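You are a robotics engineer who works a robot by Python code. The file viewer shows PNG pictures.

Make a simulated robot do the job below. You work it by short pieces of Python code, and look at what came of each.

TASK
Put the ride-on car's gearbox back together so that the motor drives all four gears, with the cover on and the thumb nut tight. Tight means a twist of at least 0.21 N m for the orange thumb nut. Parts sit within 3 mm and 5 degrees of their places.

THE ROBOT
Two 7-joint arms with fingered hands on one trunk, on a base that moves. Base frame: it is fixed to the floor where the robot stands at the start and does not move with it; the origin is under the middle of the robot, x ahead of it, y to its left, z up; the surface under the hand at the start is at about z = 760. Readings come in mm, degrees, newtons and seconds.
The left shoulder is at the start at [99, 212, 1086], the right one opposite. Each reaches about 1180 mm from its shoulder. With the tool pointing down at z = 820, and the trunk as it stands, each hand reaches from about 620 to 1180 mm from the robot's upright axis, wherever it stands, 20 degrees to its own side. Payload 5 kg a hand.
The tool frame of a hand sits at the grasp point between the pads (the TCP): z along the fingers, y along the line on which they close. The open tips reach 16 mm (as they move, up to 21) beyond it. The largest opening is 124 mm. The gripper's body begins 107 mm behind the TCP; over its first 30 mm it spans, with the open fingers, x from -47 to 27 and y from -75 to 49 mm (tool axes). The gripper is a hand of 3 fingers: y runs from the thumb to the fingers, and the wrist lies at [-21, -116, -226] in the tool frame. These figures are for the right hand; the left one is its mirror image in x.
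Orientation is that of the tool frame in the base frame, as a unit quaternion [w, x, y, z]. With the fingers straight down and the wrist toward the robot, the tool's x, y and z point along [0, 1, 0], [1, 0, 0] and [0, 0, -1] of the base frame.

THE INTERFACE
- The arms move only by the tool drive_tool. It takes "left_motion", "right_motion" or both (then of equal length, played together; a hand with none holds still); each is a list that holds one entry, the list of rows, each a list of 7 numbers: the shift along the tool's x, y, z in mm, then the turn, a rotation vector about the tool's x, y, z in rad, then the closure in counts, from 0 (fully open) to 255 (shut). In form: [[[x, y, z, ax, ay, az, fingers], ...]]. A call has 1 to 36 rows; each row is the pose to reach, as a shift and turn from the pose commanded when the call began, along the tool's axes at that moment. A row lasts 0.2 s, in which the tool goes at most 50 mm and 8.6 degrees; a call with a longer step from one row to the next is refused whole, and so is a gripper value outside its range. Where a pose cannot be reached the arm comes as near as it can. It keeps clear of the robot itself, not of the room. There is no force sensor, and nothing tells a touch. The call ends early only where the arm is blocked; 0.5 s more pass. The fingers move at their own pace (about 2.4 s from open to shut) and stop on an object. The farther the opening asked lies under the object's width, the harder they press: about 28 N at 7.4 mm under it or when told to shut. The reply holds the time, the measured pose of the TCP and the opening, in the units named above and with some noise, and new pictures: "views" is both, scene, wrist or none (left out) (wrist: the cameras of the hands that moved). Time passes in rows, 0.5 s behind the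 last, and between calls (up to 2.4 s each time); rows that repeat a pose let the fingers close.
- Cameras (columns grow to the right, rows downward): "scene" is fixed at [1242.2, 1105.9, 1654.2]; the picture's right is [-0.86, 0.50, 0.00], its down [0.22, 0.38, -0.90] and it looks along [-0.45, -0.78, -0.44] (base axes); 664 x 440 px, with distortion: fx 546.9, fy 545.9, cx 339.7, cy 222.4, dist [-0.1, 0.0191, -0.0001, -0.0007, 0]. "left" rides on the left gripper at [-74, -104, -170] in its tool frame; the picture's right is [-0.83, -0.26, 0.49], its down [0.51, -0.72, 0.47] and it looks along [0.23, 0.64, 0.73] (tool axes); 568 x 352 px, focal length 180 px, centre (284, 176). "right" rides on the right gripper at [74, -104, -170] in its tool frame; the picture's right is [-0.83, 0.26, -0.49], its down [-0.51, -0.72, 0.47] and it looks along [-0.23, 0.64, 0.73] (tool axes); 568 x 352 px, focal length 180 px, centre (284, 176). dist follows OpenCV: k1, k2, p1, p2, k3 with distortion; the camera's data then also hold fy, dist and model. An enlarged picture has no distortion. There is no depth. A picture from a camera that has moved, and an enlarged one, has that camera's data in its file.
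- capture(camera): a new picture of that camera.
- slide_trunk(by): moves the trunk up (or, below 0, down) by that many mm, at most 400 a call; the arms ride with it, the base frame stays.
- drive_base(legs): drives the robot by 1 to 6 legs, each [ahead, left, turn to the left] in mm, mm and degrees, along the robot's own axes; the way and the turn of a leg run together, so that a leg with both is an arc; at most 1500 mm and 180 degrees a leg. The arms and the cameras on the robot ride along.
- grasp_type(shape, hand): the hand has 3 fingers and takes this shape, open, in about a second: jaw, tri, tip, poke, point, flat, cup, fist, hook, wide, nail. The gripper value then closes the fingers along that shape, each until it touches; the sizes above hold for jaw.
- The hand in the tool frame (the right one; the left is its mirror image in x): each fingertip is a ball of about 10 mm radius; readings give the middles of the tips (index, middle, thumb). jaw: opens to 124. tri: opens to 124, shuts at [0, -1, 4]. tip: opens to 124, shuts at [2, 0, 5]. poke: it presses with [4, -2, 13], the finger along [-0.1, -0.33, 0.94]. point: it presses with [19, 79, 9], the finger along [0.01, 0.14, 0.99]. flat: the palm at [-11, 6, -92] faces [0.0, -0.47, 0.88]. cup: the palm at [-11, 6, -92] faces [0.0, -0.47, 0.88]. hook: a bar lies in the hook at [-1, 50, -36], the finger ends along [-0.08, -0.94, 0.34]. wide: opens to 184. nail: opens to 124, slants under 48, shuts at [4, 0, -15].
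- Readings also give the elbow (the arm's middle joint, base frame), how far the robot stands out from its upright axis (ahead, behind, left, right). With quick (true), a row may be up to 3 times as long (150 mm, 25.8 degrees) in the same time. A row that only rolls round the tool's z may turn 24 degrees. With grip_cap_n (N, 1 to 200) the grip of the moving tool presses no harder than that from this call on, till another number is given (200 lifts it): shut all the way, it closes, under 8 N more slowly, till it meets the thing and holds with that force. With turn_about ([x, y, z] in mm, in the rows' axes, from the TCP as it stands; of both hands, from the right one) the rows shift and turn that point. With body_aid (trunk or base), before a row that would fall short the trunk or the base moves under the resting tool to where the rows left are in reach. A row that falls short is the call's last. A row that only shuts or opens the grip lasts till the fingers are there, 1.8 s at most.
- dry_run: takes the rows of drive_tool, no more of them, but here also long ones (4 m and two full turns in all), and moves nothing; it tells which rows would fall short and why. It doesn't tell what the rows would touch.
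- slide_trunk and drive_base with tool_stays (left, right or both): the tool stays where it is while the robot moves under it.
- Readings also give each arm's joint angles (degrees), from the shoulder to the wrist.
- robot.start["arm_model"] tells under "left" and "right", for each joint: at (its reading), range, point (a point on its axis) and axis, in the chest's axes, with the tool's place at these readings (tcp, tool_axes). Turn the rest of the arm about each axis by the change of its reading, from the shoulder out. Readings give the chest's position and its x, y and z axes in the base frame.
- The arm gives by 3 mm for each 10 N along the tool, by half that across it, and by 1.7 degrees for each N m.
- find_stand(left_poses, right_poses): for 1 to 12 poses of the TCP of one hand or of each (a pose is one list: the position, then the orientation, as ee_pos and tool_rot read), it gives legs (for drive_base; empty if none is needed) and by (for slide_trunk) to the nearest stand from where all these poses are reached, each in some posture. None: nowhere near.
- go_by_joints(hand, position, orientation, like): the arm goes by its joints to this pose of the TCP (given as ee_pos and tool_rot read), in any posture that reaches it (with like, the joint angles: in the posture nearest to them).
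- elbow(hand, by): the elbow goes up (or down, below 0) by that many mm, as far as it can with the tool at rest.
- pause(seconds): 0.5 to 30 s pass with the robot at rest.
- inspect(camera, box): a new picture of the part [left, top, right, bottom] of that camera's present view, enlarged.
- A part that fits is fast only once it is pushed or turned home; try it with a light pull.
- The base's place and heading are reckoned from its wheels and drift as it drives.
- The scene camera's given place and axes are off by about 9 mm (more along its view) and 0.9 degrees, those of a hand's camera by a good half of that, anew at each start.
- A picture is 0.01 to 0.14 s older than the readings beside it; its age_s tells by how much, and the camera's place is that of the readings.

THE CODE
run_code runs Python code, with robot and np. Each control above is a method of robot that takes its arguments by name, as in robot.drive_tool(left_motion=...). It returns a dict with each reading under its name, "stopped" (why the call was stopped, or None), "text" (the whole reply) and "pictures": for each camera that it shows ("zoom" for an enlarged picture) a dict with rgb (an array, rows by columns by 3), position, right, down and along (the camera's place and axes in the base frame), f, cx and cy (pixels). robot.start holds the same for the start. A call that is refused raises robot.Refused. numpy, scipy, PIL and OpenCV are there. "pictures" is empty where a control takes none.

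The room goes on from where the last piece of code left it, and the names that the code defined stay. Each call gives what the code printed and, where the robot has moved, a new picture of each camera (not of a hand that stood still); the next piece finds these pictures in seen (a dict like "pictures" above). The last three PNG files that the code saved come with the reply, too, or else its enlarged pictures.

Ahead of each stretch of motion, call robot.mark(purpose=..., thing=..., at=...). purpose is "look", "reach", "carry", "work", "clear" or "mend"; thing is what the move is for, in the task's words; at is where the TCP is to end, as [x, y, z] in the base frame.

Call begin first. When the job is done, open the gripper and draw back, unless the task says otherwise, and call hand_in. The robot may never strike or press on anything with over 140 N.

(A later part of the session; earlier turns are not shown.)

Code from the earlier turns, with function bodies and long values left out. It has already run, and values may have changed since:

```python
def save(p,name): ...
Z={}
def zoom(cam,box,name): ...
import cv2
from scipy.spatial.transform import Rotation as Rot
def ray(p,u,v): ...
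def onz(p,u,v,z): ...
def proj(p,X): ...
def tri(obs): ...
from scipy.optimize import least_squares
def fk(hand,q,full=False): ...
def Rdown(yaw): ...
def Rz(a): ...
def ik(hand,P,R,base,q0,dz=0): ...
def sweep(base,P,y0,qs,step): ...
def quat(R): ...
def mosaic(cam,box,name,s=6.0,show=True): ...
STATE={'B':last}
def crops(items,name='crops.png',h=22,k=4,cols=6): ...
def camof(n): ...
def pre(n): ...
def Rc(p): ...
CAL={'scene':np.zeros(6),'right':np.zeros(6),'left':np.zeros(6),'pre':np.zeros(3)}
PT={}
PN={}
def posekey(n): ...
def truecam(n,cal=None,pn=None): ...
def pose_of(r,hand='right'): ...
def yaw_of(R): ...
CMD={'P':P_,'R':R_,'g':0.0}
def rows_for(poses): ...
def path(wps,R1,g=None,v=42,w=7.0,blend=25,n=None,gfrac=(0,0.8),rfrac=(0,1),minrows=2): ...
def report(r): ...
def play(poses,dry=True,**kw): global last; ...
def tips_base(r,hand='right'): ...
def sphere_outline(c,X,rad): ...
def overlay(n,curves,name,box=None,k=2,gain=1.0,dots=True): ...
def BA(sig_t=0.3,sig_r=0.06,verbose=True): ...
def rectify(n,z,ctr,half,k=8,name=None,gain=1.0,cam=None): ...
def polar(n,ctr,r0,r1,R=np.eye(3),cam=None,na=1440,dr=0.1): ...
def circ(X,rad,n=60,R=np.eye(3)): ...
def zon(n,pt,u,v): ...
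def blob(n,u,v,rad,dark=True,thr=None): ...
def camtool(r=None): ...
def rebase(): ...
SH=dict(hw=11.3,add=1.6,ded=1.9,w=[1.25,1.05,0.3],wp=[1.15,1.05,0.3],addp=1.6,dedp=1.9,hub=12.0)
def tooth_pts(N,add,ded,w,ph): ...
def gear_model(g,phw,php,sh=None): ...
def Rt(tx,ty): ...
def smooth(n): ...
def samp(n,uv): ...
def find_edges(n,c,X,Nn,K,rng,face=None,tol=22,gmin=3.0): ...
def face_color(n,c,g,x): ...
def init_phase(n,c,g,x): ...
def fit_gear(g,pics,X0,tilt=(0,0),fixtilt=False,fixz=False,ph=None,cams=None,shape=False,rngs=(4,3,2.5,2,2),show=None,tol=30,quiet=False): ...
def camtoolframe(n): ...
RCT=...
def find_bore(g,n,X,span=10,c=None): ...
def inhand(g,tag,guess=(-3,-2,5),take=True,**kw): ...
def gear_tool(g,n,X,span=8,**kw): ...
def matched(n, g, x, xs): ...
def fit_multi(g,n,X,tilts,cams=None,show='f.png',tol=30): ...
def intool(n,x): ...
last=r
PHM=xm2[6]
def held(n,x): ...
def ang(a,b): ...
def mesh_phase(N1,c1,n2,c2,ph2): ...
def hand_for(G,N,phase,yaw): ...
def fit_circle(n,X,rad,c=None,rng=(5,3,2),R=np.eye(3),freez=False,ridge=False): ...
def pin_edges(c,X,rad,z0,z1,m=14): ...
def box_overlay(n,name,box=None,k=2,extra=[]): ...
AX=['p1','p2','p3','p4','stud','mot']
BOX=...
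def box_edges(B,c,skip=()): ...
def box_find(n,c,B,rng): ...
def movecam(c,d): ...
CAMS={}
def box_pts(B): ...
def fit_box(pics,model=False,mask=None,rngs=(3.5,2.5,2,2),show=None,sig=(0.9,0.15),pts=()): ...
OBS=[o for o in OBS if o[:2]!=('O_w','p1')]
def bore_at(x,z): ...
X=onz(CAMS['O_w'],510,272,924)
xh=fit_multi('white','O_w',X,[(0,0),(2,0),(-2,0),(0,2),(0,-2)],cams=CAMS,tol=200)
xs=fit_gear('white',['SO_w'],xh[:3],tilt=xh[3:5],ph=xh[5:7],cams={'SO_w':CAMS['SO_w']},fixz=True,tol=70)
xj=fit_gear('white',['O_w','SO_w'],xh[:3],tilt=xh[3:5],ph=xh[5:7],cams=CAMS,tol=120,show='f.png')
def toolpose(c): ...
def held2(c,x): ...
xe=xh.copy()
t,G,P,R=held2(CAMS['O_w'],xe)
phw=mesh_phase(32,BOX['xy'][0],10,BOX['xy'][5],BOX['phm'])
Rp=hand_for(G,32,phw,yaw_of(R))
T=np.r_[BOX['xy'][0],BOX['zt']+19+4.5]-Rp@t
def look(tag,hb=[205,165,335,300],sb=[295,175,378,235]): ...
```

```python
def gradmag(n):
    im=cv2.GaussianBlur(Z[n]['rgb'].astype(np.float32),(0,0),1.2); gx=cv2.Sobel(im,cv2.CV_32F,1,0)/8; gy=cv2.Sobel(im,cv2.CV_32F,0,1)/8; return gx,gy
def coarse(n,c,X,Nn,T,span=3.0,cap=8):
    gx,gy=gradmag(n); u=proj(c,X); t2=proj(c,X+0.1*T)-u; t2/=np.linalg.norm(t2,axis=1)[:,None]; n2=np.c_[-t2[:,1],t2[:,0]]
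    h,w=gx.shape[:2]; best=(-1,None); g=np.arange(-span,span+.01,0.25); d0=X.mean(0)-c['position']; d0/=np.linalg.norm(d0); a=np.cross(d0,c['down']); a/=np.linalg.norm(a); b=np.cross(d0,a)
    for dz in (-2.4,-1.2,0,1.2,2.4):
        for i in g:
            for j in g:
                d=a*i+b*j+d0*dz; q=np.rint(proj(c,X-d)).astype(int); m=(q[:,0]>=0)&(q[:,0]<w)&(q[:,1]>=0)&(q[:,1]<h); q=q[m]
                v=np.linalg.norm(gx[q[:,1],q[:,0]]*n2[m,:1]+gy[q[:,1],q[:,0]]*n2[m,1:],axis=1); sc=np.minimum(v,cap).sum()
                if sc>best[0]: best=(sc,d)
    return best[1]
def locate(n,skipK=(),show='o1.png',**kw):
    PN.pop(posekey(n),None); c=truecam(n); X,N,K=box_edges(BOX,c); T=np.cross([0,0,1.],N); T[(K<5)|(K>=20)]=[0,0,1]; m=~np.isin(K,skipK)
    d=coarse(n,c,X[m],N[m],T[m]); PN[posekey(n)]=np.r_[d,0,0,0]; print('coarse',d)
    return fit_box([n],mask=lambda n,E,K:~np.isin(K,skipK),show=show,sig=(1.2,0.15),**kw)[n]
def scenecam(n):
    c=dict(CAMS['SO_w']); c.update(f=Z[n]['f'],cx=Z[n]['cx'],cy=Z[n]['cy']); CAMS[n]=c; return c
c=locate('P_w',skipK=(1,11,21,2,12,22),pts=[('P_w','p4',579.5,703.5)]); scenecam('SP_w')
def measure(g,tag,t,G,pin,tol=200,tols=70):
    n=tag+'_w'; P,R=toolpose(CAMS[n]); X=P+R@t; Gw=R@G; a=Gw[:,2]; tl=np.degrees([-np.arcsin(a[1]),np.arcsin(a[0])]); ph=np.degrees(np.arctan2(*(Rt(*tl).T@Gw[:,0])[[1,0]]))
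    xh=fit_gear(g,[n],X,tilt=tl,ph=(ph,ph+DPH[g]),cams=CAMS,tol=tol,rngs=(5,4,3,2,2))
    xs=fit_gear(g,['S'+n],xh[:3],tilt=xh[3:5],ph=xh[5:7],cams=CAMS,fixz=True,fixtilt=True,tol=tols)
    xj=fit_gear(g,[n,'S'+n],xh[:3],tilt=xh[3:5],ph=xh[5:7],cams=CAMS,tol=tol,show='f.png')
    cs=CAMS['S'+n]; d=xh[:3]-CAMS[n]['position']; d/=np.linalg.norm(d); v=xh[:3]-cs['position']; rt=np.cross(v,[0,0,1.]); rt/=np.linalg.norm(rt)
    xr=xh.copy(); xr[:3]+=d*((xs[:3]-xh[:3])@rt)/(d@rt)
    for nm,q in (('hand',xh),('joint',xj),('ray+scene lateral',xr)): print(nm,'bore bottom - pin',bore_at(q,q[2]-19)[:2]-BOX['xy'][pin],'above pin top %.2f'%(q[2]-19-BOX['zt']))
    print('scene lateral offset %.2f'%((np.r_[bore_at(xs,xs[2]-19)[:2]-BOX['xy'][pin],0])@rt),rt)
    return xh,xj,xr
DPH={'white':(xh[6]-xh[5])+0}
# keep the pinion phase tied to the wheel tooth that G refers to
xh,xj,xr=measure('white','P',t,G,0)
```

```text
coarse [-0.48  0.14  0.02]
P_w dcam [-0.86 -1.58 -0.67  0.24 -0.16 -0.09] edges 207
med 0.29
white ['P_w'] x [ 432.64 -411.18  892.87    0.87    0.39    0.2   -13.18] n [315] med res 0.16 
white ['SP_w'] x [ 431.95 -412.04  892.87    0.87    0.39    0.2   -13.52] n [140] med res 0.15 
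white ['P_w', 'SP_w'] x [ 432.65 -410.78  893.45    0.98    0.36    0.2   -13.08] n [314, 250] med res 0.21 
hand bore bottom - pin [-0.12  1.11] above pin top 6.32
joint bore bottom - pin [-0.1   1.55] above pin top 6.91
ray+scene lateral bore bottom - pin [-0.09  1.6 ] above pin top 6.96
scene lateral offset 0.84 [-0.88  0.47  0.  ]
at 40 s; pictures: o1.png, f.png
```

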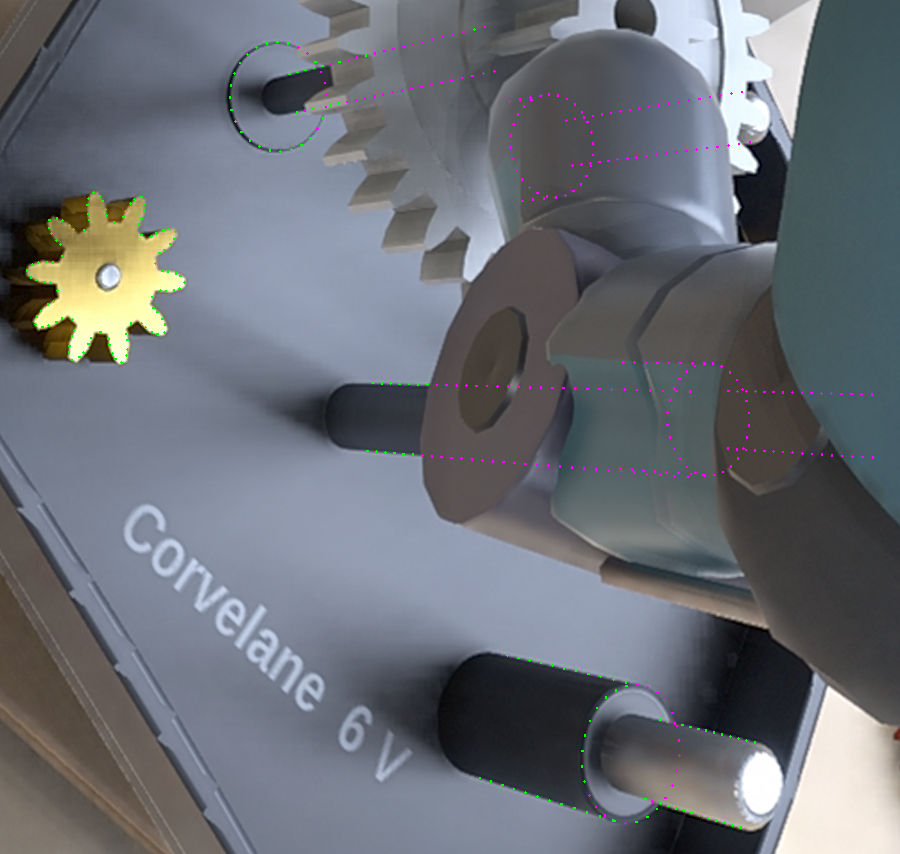

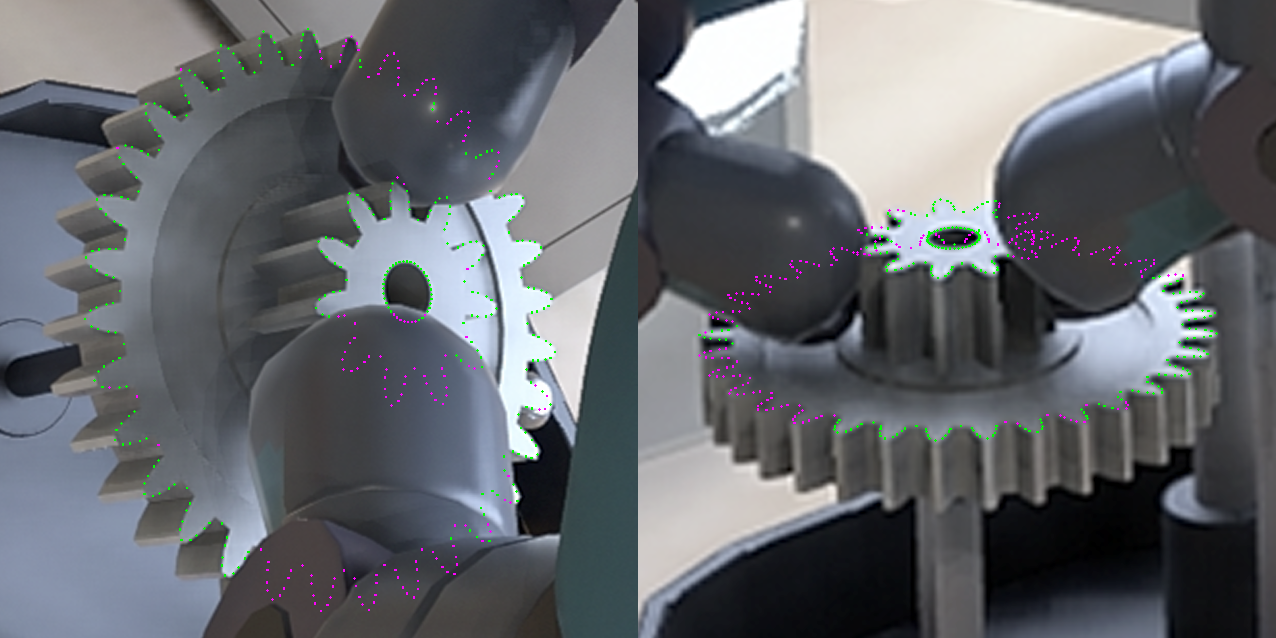

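```python
p=robot.capture(camera='right')['pictures']['right']; print(p['position'],Z['P_w']['position'],p['age_s'])
t2,G2,P2,R2=held2(CAMS['P_w'],xh)
print(last['text'])
```

```text
[ 443.4 -288.2 1052.4] [ 443.4 -288.2 1052.4] 0.049
   held at [  1.96  -5.7  -11.48] axis [-9.   -7.47] TCP [ 433.07 -416.62  881.1 ] yaw -43.02
clock: 39.7
left_ee_pos: [537.9, 259.6, 1117.0]
left_tool_rot: [0.0, 0.706, 0.708, -0.001]
left_finger_gap: 123.7
left_shape: jaw
left_fingertips: [[-8.8, 70.8, 3.6], [15.9, 72.2, 4.3], [0.2, -71.8, 1.9]]
left_joint angles: [128.5, 15.7, -59.8, 106.6, 60.5, -115.2, 75.1]
left_elbow: [418.0, 665.9, 1122.4]
right_ee_pos: [433.6, -415.1, 881.4]
right_tool_rot: [-0.035, 0.91, 0.4, -0.099]
right_finger_gap: 10.8
right_shape: nail
right_fingertips: [[6.2, 13.6, -14.2], [-12.7, -3.1, -68.6], [2.7, -20.1, -15.9]]
right_joint angles: [19.9, 77.9, 32.1, 98.4, 54.9, -90.5, 37.7]
right_elbow: [-42.7, -327.3, 999.1]
right joints allow a turn about the tool's z of: [160.0, -180.0]
trunk travel left (down, up): [-275.0, 288.0]
robot x, y, heading: [-152.2, 354.0, -0.3]
stands out: [783.0, 297.0, 393.0, 825.0]
chest position: [-65.6, 355.0, 1098.0]
chest axes: [[0.8074, 0.0008, -0.5901], [-0.001, 1.0, 0.0], [0.5901, 0.0006, 0.8074]]
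at 40 s; pictures: none, as the robot has not moved
```

```python
def aim(g,xe,cam,pin,above,phase,N):
    t,G,P,R=held2(cam,xe); CMD['P'],CMD['R']=P,R
    Rp=hand_for(G,N,phase,yaw_of(R)); T=np.r_[BOX['xy'][pin],BOX['zt']+19+above]-Rp@t
    print('   shift',T-P,'turn',np.degrees(Rot.from_matrix(Rp@R.T).as_rotvec())); return t,G,T,Rp
xe=xj.copy(); xe[:3]=0.25*xh[:3]+0.75*xj[:3]
t,G,T,Rp=aim('white',xe,CAMS['P_w'],0,1.0,phw,32)
r=play([(T+[0,0,3],Rp,255),(T,Rp,255)],dry=False); STATE['Q']=last
mosaic('right',[205,165,335,300],'Q_w',show=False); mosaic('scene',[295,175,378,235],'SQ_w',s=8,show=False)
c=locate('Q_w',skipK=(1,11,21,2,12,22)); scenecam('SQ_w')
xh,xj,xr=measure('white','Q',t,G,0); held2(CAMS['Q_w'],xh)
```

```text
held at [  2.13  -5.96 -11.92] axis [-9.11 -7.42] TCP [ 433.07 -416.62  881.1 ] yaw -43.02
   shift [-0.02 -1.34 -5.66] turn [-0.98 -0.36 -0.72]
t 40.4 stopped None P [ 433.7 -416.2  874.8] yaw -44.03 dP [ 0.64  1.76 -0.65] dR [-0.33  0.15 -0.18] gap 10.8 tips [[6.2, 13.6, -14.2], [-12.7, -3.1, -68.6], [2.7, -20.1, -15.9]] q [19.5, 77.4, 31.9, 99.0, 53.2, -90.2, 38.7] elbow [-44.1, -329.5, 994.4] chest [-65.5, 354.9, 1098.0]
coarse [-0.52  0.85 -0.37]
Q_w dcam [-0.18 -1.37 -0.33  0.26  0.02  0.05] edges 201
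med 0.28
white ['Q_w'] x [ 432.29 -412.65  885.92   -0.18    0.19   -0.59  -13.94] n [326] med res 0.15 
white ['SQ_w'] x [ 431.36 -413.85  885.92   -0.18    0.19   -0.89  -13.85] n [142] med res 0.15 
white ['Q_w', 'SQ_w'] x [ 432.32 -412.05  886.76    0.01    0.14   -0.58  -13.78] n [330, 241] med res 0.21 
hand bore bottom - pin [-0.4  -0.71] above pin top -0.62
joint bore bottom - pin [-0.36 -0.04] above pin top 0.22
ray+scene lateral bore bottom - pin [-0.36 -0.09] above pin top 0.15
scene lateral offset 0.28 [-0.88  0.47  0.  ]
   held at [  1.96  -5.68 -11.48] axis [-9.02 -7.43] TCP [ 432.68 -418.31  874.27] yaw -43.94
at 40 s; pictures: scene, right, o1.png, f.png
```

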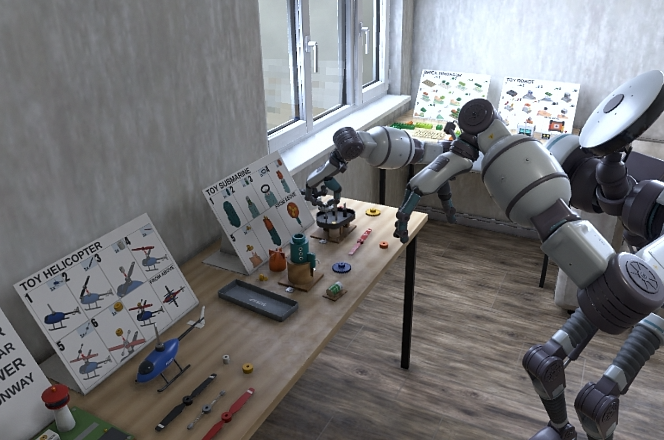

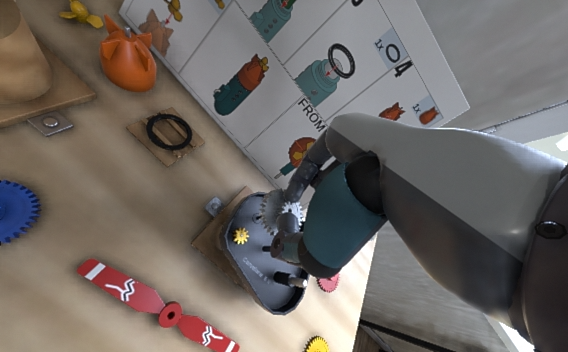

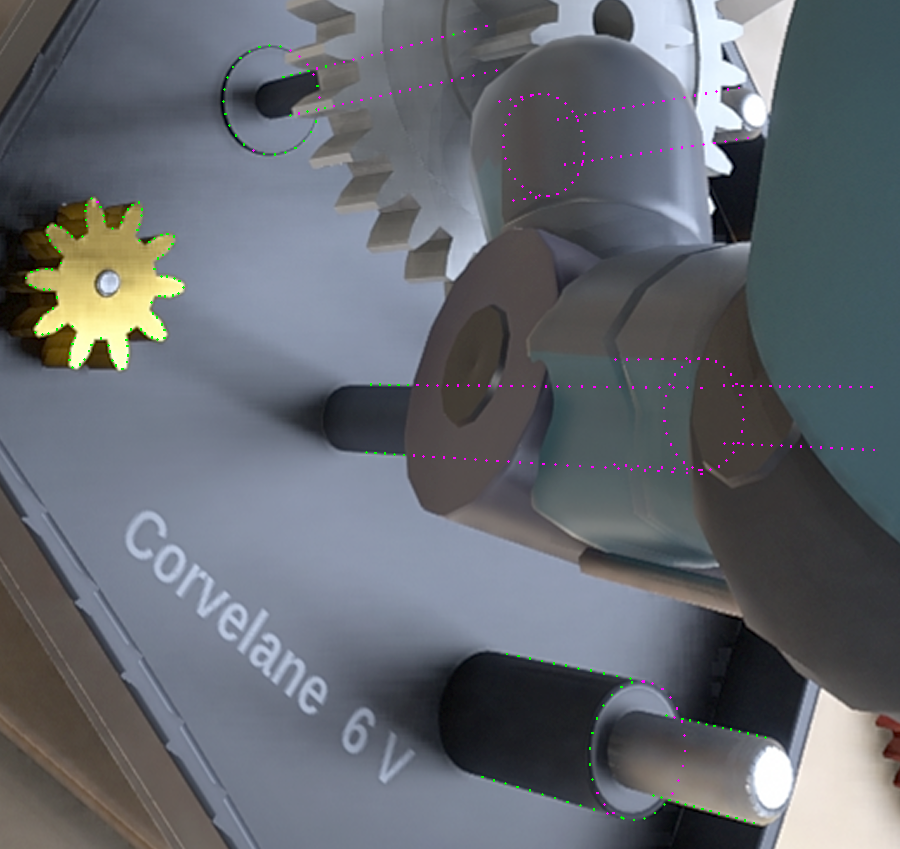

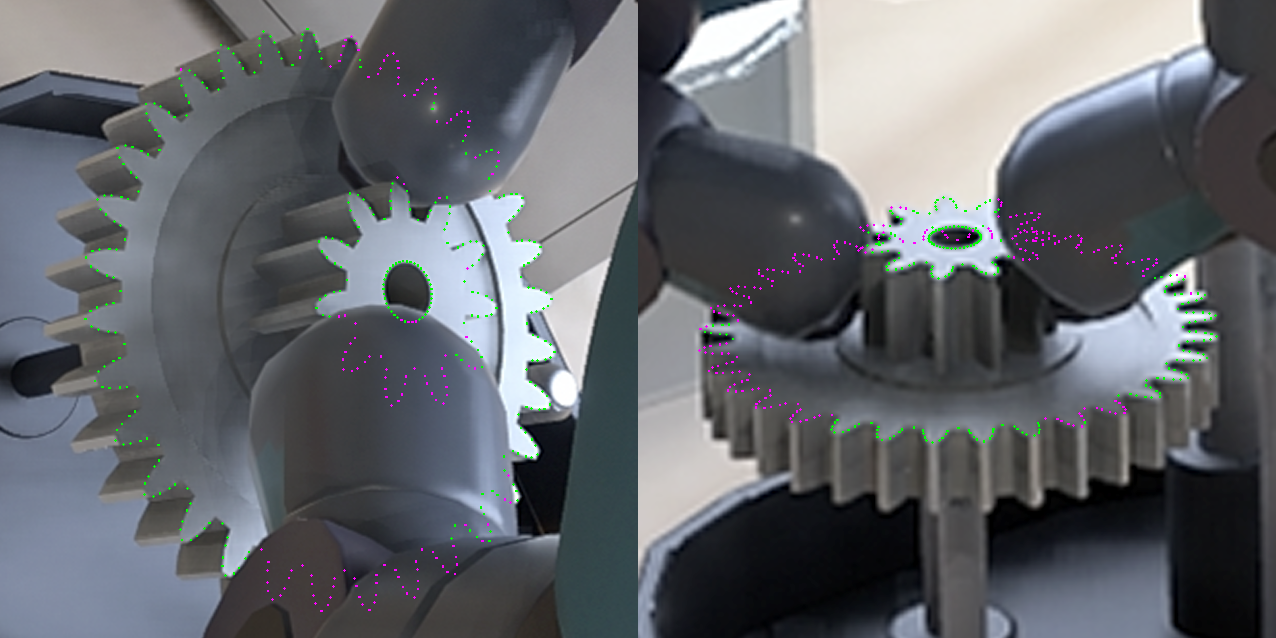

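```python
xe=xj.copy(); xe[:3]=0.25*xh[:3]+0.75*xj[:3]
t,G,T,Rp=aim('white',xe,CAMS['Q_w'],0,0.0,phw,32)
robot.mark(purpose='carry',thing='white gear',at=(T-[0,0,40]).round(1).tolist())
r=play([(T-[0,0,z],Rp,255) for z in (0.5,2,4,6)],dry=False); STATE['R']=last
mosaic('right',[205,165,335,300],'R_w',show=False); mosaic('scene',[295,175,378,235],'SR_w',s=8,show=False)
c=locate('R_w',skipK=(1,11,21,2,12,22),show=None); scenecam('SR_w')
xh,xj,xr=measure('white','R',t,G,0); held2(CAMS['R_w'],xh)
```

```text
held at [  2.2   -6.06 -12.11] axis [-9.2  -7.34] TCP [ 432.68 -418.31  874.27] yaw -43.94
   shift [ 0.35  0.2  -0.01] turn [-0.01 -0.14  0.05]
t 41.5 stopped None P [ 433.8 -416.4  867.4] yaw -43.81 dP [ 0.77  1.72 -0.86] dR [-0.14  0.03  0.08] gap 10.8 tips [[6.2, 13.6, -14.2], [-12.7, -3.1, -68.6], [2.7, -20.1, -15.9]] q [19.4, 77.1, 31.6, 99.1, 52.9, -89.8, 38.8] elbow [-44.5, -327.9, 992.3] chest [-65.6, 355.0, 1098.0]
coarse [-0.13 -0.41  0.26]
R_w dcam [-0.41 -1.09  0.1   0.27 -0.12 -0.04] edges 197
med 0.25
white ['R_w'] x [ 432.35 -412.47  879.72   -0.      0.04   -0.63  -14.  ] n [321] med res 0.17 
white ['SR_w'] x [ 431.09 -414.44  879.72   -0.      0.04   -0.81  -13.93] n [138] med res 0.18 
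white ['R_w', 'SR_w'] x [ 432.41 -411.56  881.      0.22    0.04   -0.64  -13.77] n [319, 239] med res 0.36 
hand bore bottom - pin [-0.29 -0.47] above pin top -6.82
joint bore bottom - pin [-0.23  0.51] above pin top -5.54
ray+scene lateral bore bottom - pin [-0.27 -0.01] above pin top -6.25
scene lateral offset 0.23 [-0.88  0.47  0.  ]
   held at [  1.96  -5.72 -11.54] axis [-9.31 -7.44] TCP [ 432.74 -418.16  868.  ] yaw -43.93
at 41 s; pictures: scene, right, f.png
```

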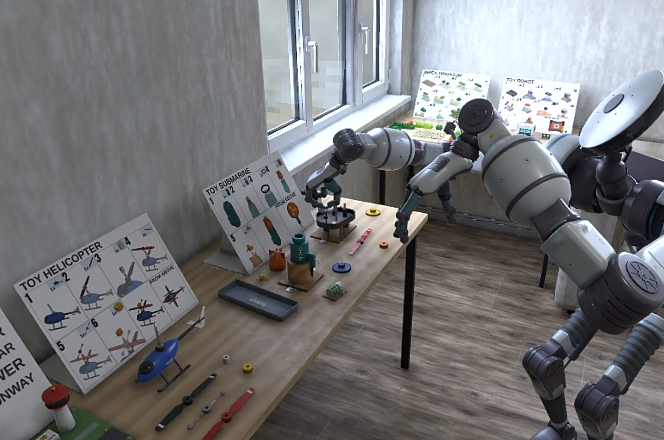

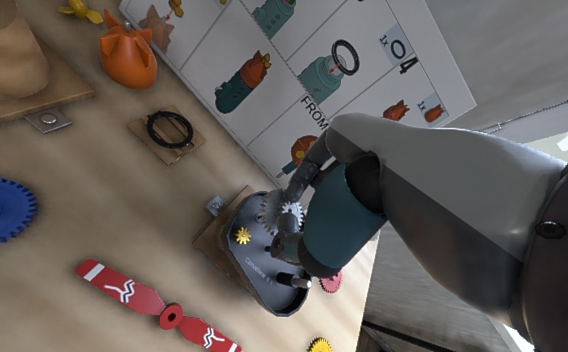

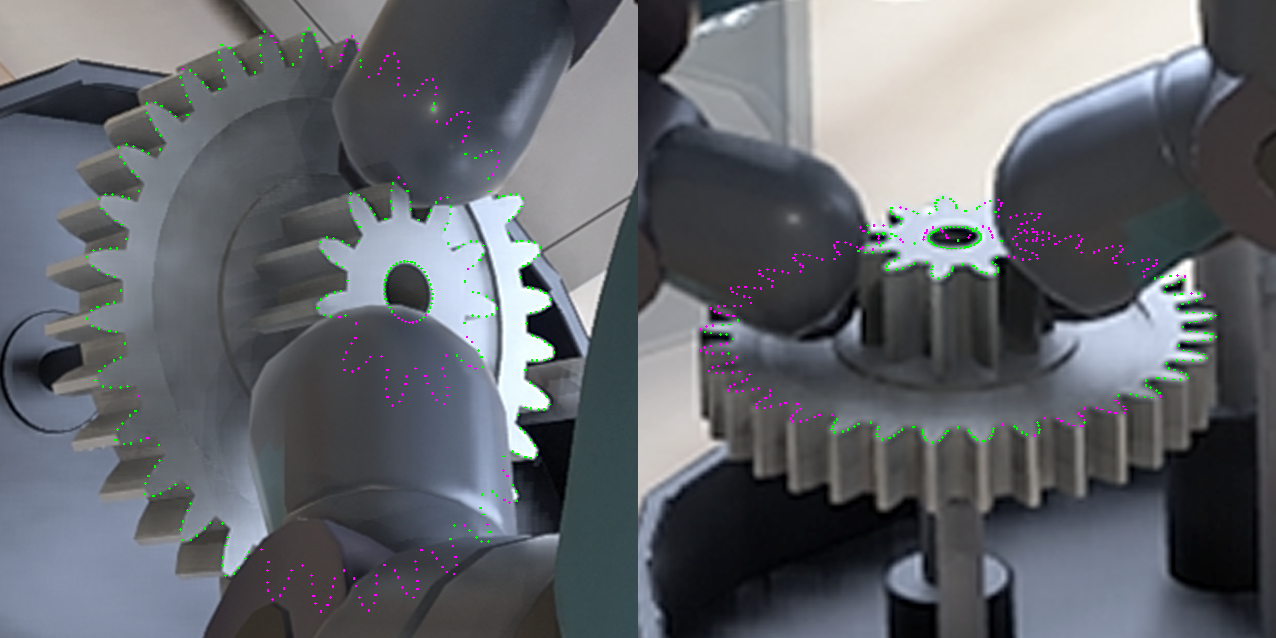

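```python
T=CMD['P']+[0.1,0,-34]
r=play(path([T],CMD['R'],v=7),dry=False); STATE['S']=last
mosaic('right',[205,165,335,300],'S_w',show=True); mosaic('scene',[295,180,378,240],'SS_w',s=8,show=True)
c=locate('S_w',skipK=(0,10,1,11,21,2,12,22),show=None); scenecam('SS_w')
xh,xj,xr=measure('white','S',t,G,0); held2(CAMS['S_w'],xh)
```

```text
t 43.5 stopped None P [ 435.4 -417.   835.1] yaw -43.92 dP [2.27 1.12 0.84] dR [-0.53 -0.26 -0.03] gap 10.9 tips [[6.2, 13.6, -14.2], [-12.7, -3.1, -68.6], [3.0, -20.9, -16.3]] q [18.6, 75.3, 29.7, 99.4, 50.7, -87.2, 39.8] elbow [-51.7, -323.4, 977.9] chest [-65.7, 354.8, 1098.0]
coarse [-0.53 -0.    0.17]
S_w dcam [-0.1  -0.3  -0.91 -0.06  0.07 -0.02] edges 164
med 0.22
white ['S_w'] x [ 432.82 -412.18  846.02   -0.4    -0.06    0.27  -13.01] n [260] med res 0.12 
white ['SS_w'] x [ 432.04 -413.28  846.02   -0.4    -0.06    0.13  -12.95] n [178] med res 0.13 
white ['S_w', 'SS_w'] x [ 432.86 -411.6   846.85   -0.34   -0.04    0.28  -12.77] n [259, 330] med res 0.23 
hand bore bottom - pin [ 0.21 -0.31] above pin top -40.52
joint bore bottom - pin [0.24 0.29] above pin top -39.69
ray+scene lateral bore bottom - pin [0.23 0.11] above pin top -40.00
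scene lateral offset -0.16 [-0.88  0.47  0.  ]
   held at [  1.81  -5.79 -11.59] axis [-9.31 -7.22] TCP [ 433.4  -417.93  834.28] yaw -44.04
at 44 s; pictures: scene, right, S_w.png, SS_w.png, f.png
```

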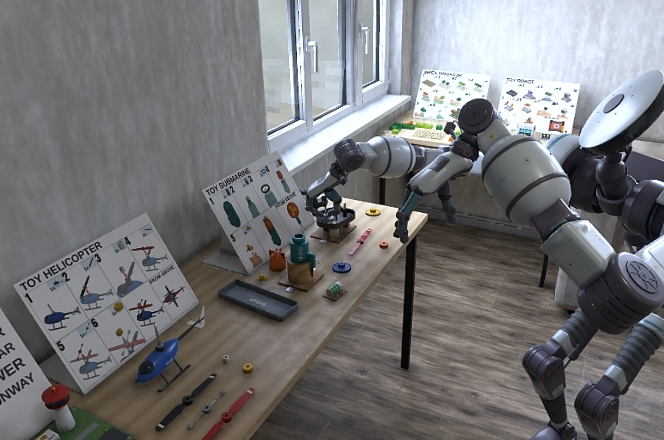

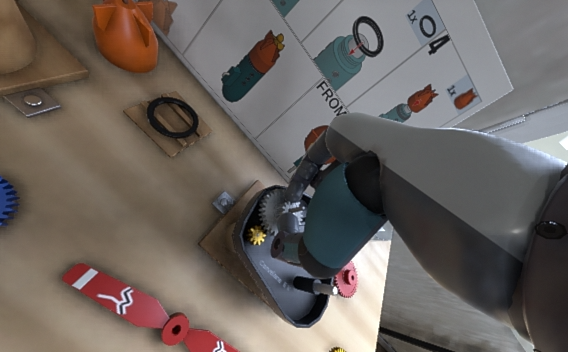

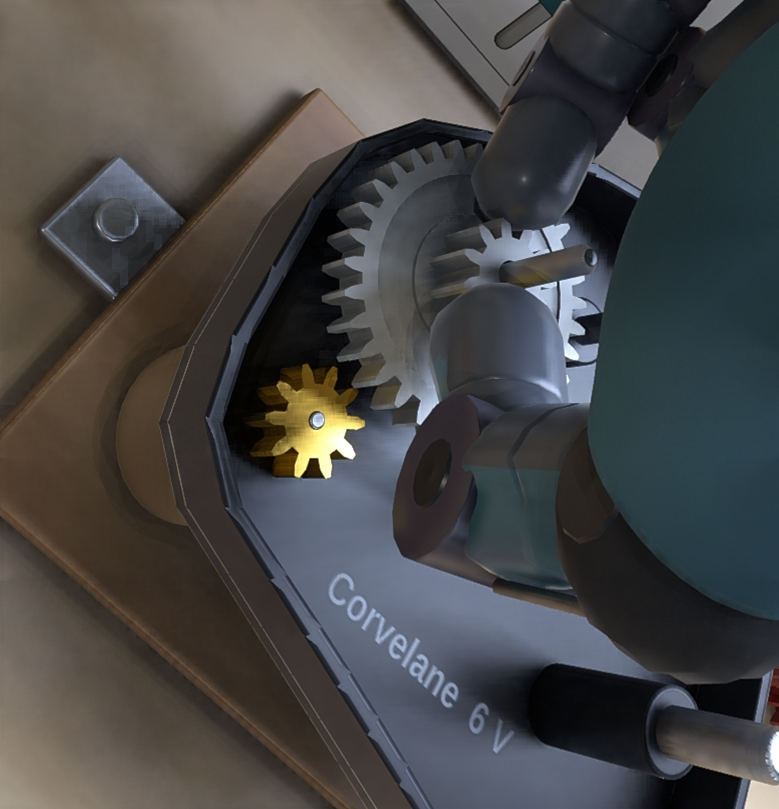

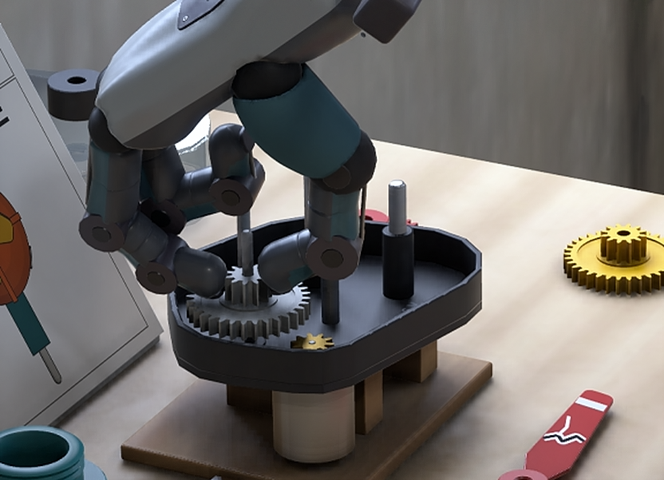

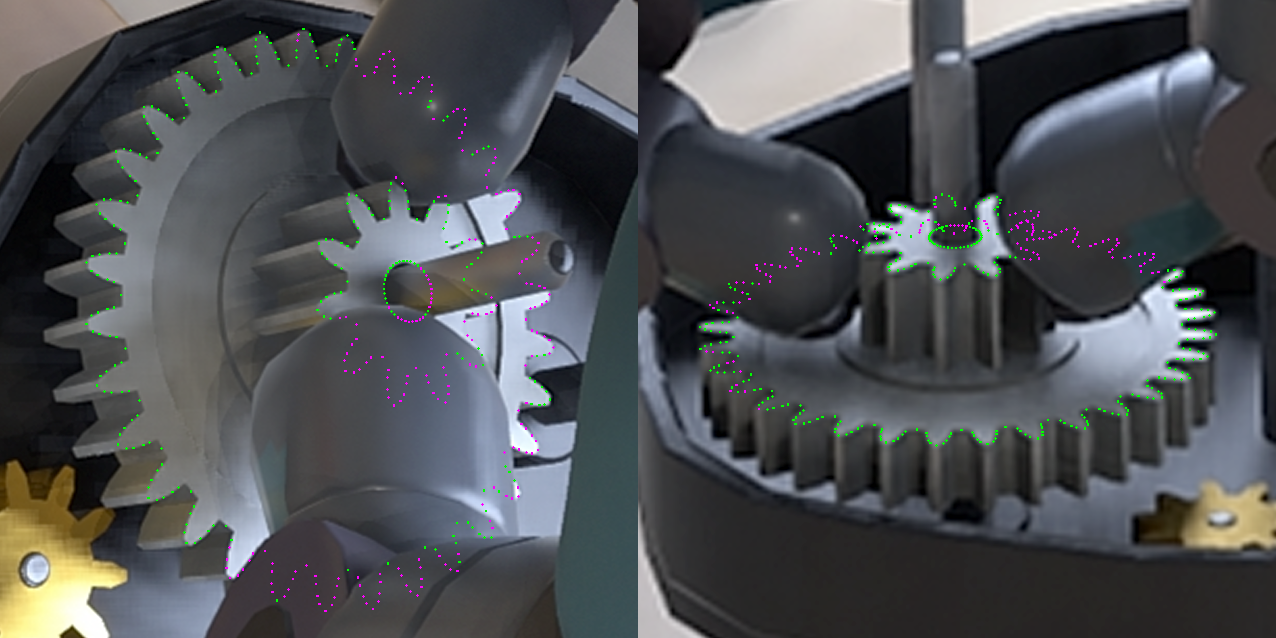

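```python
t,G,P,R=held2(CAMS['S_w'],xj); CMD['P'],CMD['R']=P,R
Rp=Rz(-0.8)@R; T=P+R@t-Rp@t+[-0.15,0,-2.0]
robot.mark(purpose='carry',thing='white gear',at=T.round(1).tolist())
r=play([(T,Rp,255),(T,Rp,255),(T,Rp,208),(T,Rp,208)],dry=False); STATE['T']=last
mosaic('right',[205,165,335,300],'T_w',show=True); mosaic('scene',[295,180,378,240],'ST_w',s=8,show=True)
```

```text
held at [  2.13  -6.27 -12.43] axis [-9.35 -7.16] TCP [ 433.4  -417.93  834.28] yaw -44.04
t 45.3 stopped None P [ 433.9 -415.4  834. ] yaw -44.39 dP [0.74 2.54 1.72] dR [ 0.14 -0.26  0.42] gap 24.1 tips [[5.1, 21.9, -15.4], [-13.1, -3.1, -56.9], [2.0, -23.0, -16.6]] q [18.7, 75.4, 29.4, 99.4, 50.6, -87.2, 40.4] elbow [-49.3, -321.9, 978.4] chest [-65.6, 355.0, 1098.0]
at 45 s; pictures: scene, right, T_w.png, ST_w.png
```

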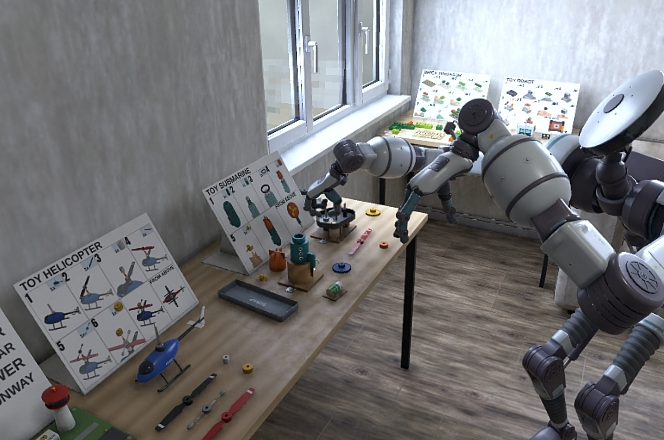

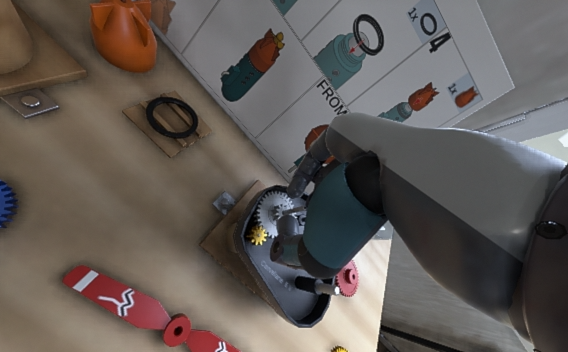

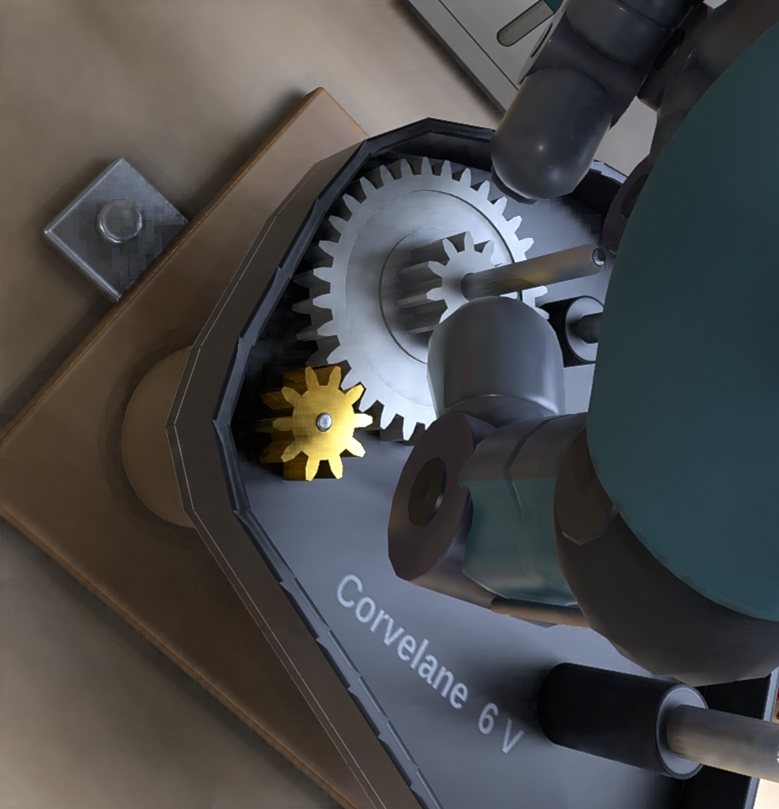

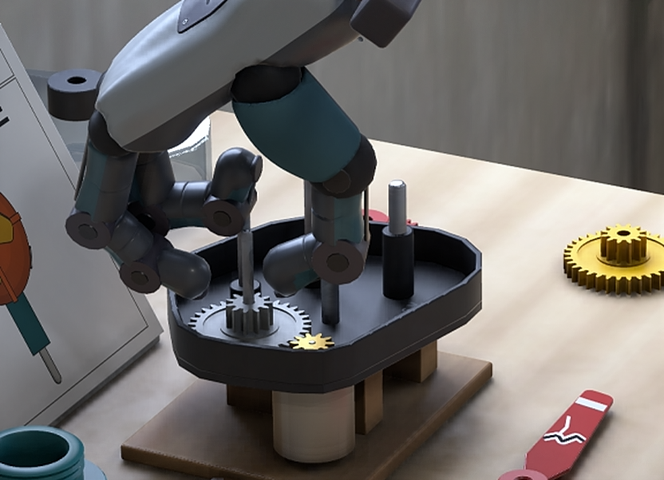

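```python
scenecam('ST_w'); c=locate('T_w',skipK=(10,1,11,21,2,12,22),show=None)
xw=fit_gear('white',['T_w','ST_w'],np.r_[BOX['xy'][0],833.1],cams=CAMS,tol=150,show='f.png',ph=(-0.5,-13.8)); print('white bottom above boss',xw[2]-19-BOX['zb'])
xy_=fit_gear('yellow',['s_yellow','B_far'],PT['yellow'],fixtilt=True,tol=80,show='f2.png')
def grasp_R(php,n,yaw,tilt=3.0):
    if n:
        p=360/n; y=php+p/2-3.0; y+=p*np.round((yaw-y)/p)
    else: y=yaw
    R=Rdown(y)@Rot.from_euler('x',tilt,degrees=True).as_matrix()
    if (R.T@[0,0,1.])[1]*tilt<0: R=Rdown(y)@Rot.from_euler('x',-tilt,degrees=True).as_matrix()
    return R
WANT=np.array([3.3,-2.0,-14.6])
Rg=grasp_R(xy_[6],12,-35); print(yaw_of(Rg),Rg.T@[0,0,1.]); T=xy_[:3]-Rg@WANT+[0,0,28]
P,R=toolpose(c); CMD['P'],CMD['R']=P,R
ps=path([P+[0,0,92],[270,-465,918],T],Rg,g=195,v=36,blend=25,rfrac=(0.25,0.9),gfrac=(0.3,0.7))
for p in ps: print(p[0].round(0),end=' ')
print(robot.dry_run(right_motion=[rows_for(ps)])['text'])
```

```text
coarse [-0.61 -0.19  0.31]
T_w dcam [-0.77  0.16 -0.9  -0.02  0.17  0.42] edges 130
med 0.47
white ['T_w', 'ST_w'] x [ 432.81 -410.77  833.53   -0.54    0.2    -0.32  -13.11] n [237, 293] med res 0.26 
white bottom above boss 0.3880984300697037
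yellow ['s_yellow', 'B_far'] x [ 192.27 -480.47  779.54   -0.      0.     -1.17   12.98] n [444, 385] med res 0.24 
-35.02228308299149 [ 0.    0.05 -1.  ]
[ 434. -417.  845.] [ 434. -417.  869.] [ 434. -417.  902.] [ 416. -422.  924.] [ 384. -431.  923.] [ 353. -440.  922.] [ 322. -450.  920.] [ 291. -459.  919.] [ 263. -467.  905.] [ 245. -471.  878.] [ 228. -476.  851.] [ 211. -480.  823.] [ 199. -483.  803.] [ 193. -485.  793.] every row is in reach
right fingertips at the last pose, as now bent (base frame): [[212.0, -490.0, 809.0], [179.0, -488.0, 850.0], [174.0, -466.0, 808.0]]
at 45 s; pictures: scene, f.png, f2.png
```

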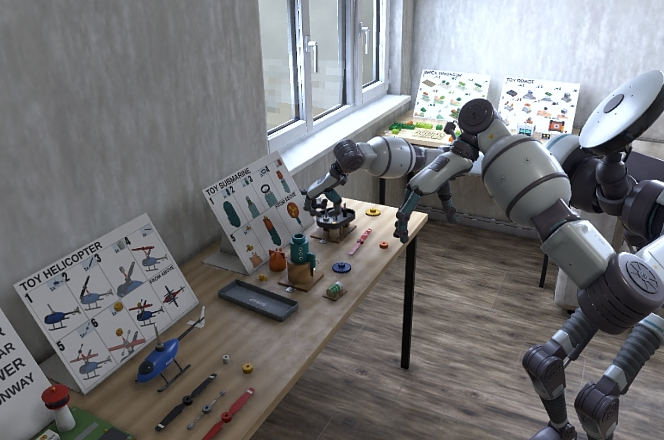

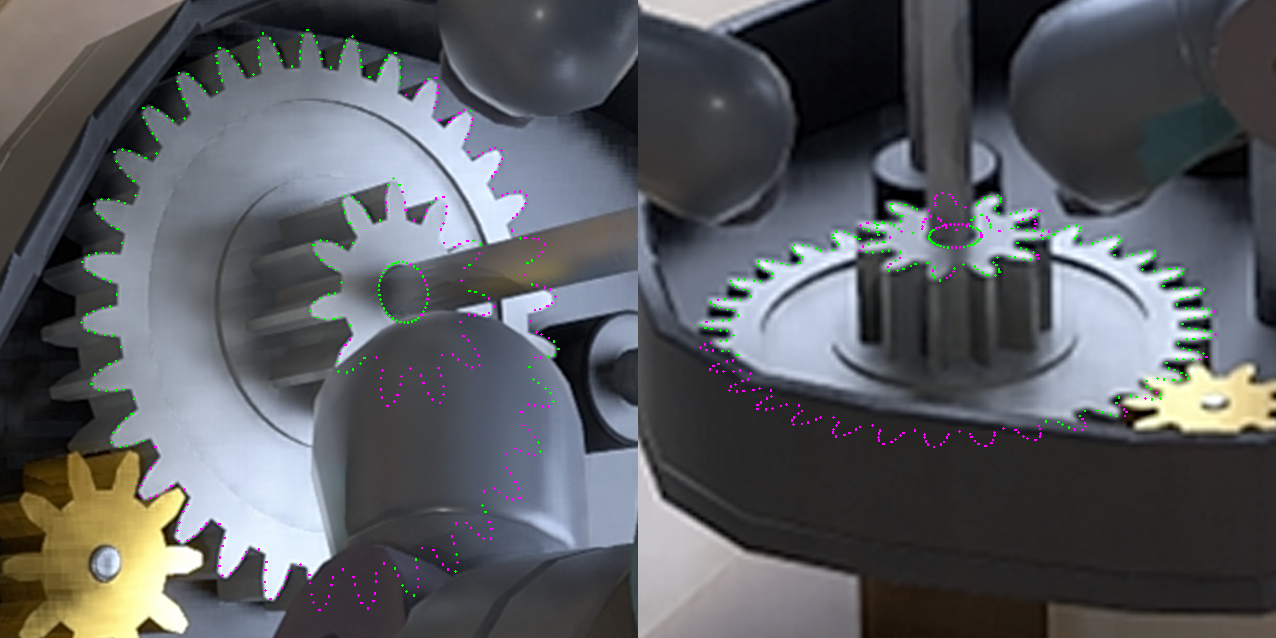

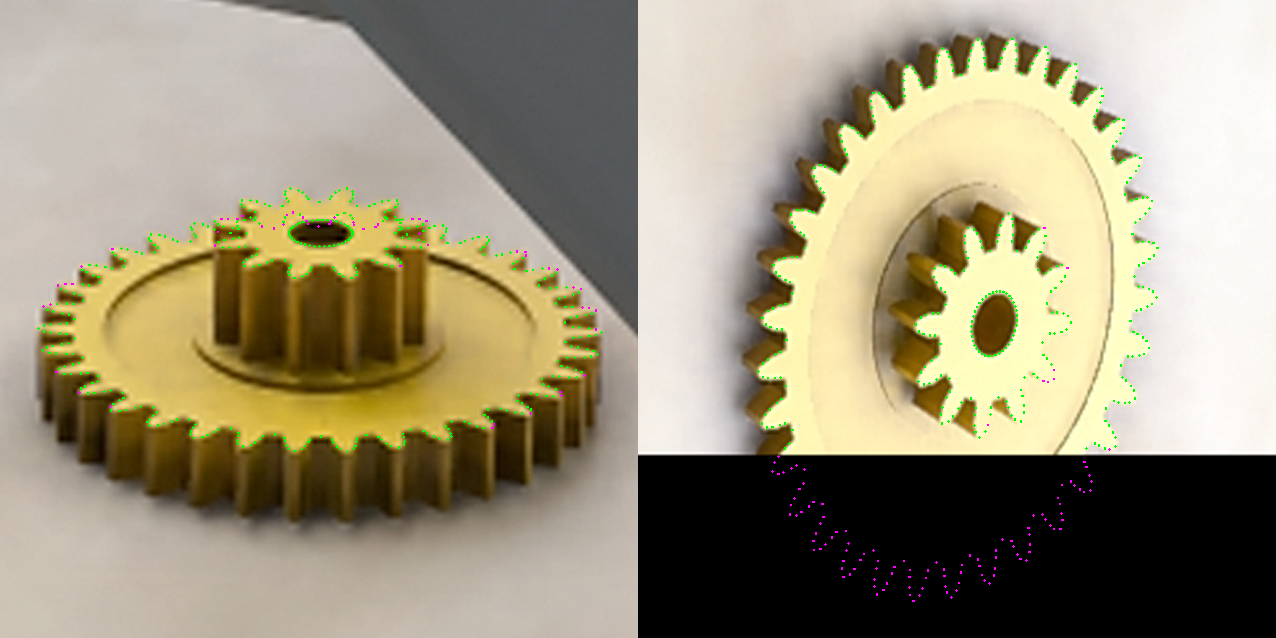

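```python
robot.mark(purpose='reach',thing='yellow gear',at=T.round(1).tolist())
r=play(ps,dry=False); STATE['U']=last
mosaic('right',[230,160,334,262],'U_w',show=False); mosaic('scene',[345,185,400,228],'SU_w',s=12)
x,t,Rm=gear_tool('yellow','U_w',xy_[:3],fixtilt=True,tol=120,show='f.png')
```

```text
t 48.5 stopped None P [ 192.6 -480.8  793. ] yaw -35.85 dP [-0.04  3.96 -0.07] dR [ 0.34  0.17 -0.82] gap 28.7 tips [[4.2, 24.8, -14.5], [-13.1, -3.1, -56.9], [2.8, -25.9, -16.1]] q [11.5, 37.9, 71.9, 110.3, 48.9, -88.9, -2.2] elbow [-188.7, -179.0, 756.0] chest [-65.6, 353.7, 1095.9]
yellow ['U_w'] x [ 193.33 -479.5   780.68    0.     -0.     -1.13   12.88] n [353] med res 0.13 
   in cam-tool [ 1.52 -0.83 13.76] tilt in tool [0.08 2.74] TCP by cam [ 192.56 -480.84  794.45]
at 49 s; pictures: scene, right, SU_w.png, f.png
```

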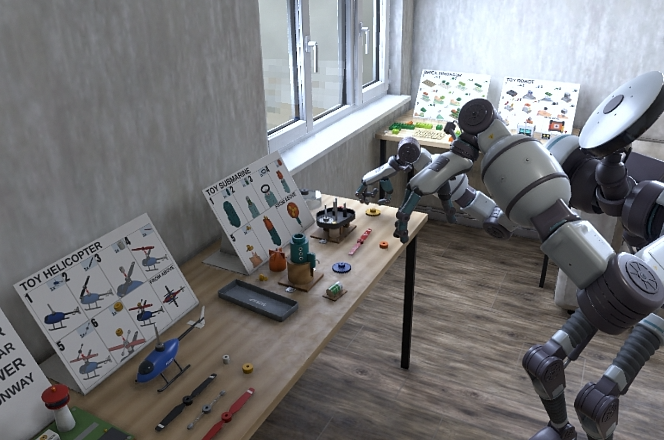

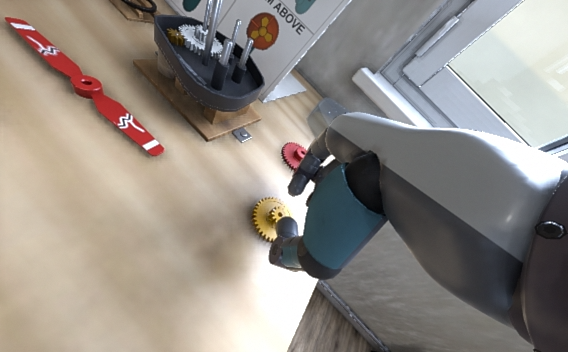

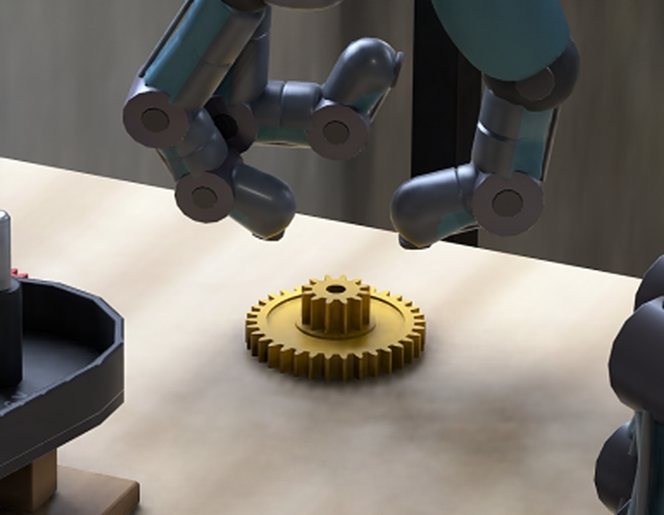

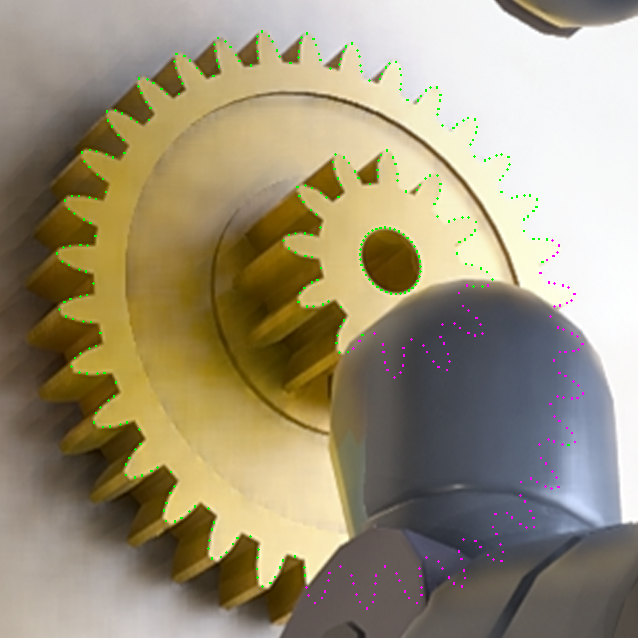

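```python
xu=x.copy()
for n in ('K_w','L_w'):
    P,Rm=camtoolframe(n); _,tk,_=gear_tool('white',n,P+Rm@np.array([3,-2,-13.3]),span=4,fixtilt=True)
    if n=='K_w': TK=tk
WANT=TK+[0,-1.4,-1.2]; print('WANT',WANT)
P,R=camtoolframe('U_w'); CMD['P'],CMD['R']=P,R
Rg=grasp_R(xu[6],12,-35); T=xu[:3]-Rg@WANT; print(T-P)
robot.mark(purpose='reach',thing='yellow gear',at=T.round(1).tolist())
r=play(path([T+[0,0,14],T],Rg,v=9,blend=6,rfrac=(0,0.5)),dry=False); STATE['V']=last
mosaic('right',[245,160,339,262],'V_w',show=False); mosaic('scene',[350,190,395,225],'SV_w',s=15)
P,Rm=camtoolframe('V_w'); x,t,Rm=gear_tool('yellow','V_w',P+Rm@WANT,span=4,tol=120,show='f.png')
```

```text
white ['K_w'] x [696.48   2.71 779.59  -0.     0.    -4.67   4.59] n [260] med res 0.13 
   in cam-tool [  3.71  -1.11 -14.28] tilt in tool [-0.15 -0.04] TCP by cam [696.21  -1.19 765.33]
white ['L_w'] x [693.36   3.14 779.43  -0.     0.    -3.25   5.91] n [206] med res 0.12 
   in cam-tool [  2.86  -4.24 -13.52] tilt in tool [-0.15  0.01] TCP by cam [696.34  -1.05 765.91]
WANT [  3.71  -2.51 -15.48]
[  1.34  -3.6  -29.1 ]
t 50.5 stopped None P [ 193.9 -485.8  764.1] yaw -34.92 dP [-0.   -1.36 -1.25] dR [-0.03 -0.13  0.2 ] gap 28.7 tips [[4.2, 24.8, -14.5], [-13.1, -3.1, -56.9], [2.8, -25.9, -16.1]] q [11.5, 36.1, 70.4, 108.8, 48.6, -85.5, -4.6] elbow [-190.3, -166.4, 744.4] chest [-65.6, 353.9, 1095.9]
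yellow ['V_w'] x [ 191.83 -480.34  779.25    0.11    0.01   -1.06   13.03] n [327] med res 0.14 
   in cam-tool [  3.37  -3.02 -15.68] tilt in tool [0.03 3.18] TCP by cam [ 193.09 -485.29  763.75]
at 51 s; pictures: scene, right, SV_w.png, f.png
```

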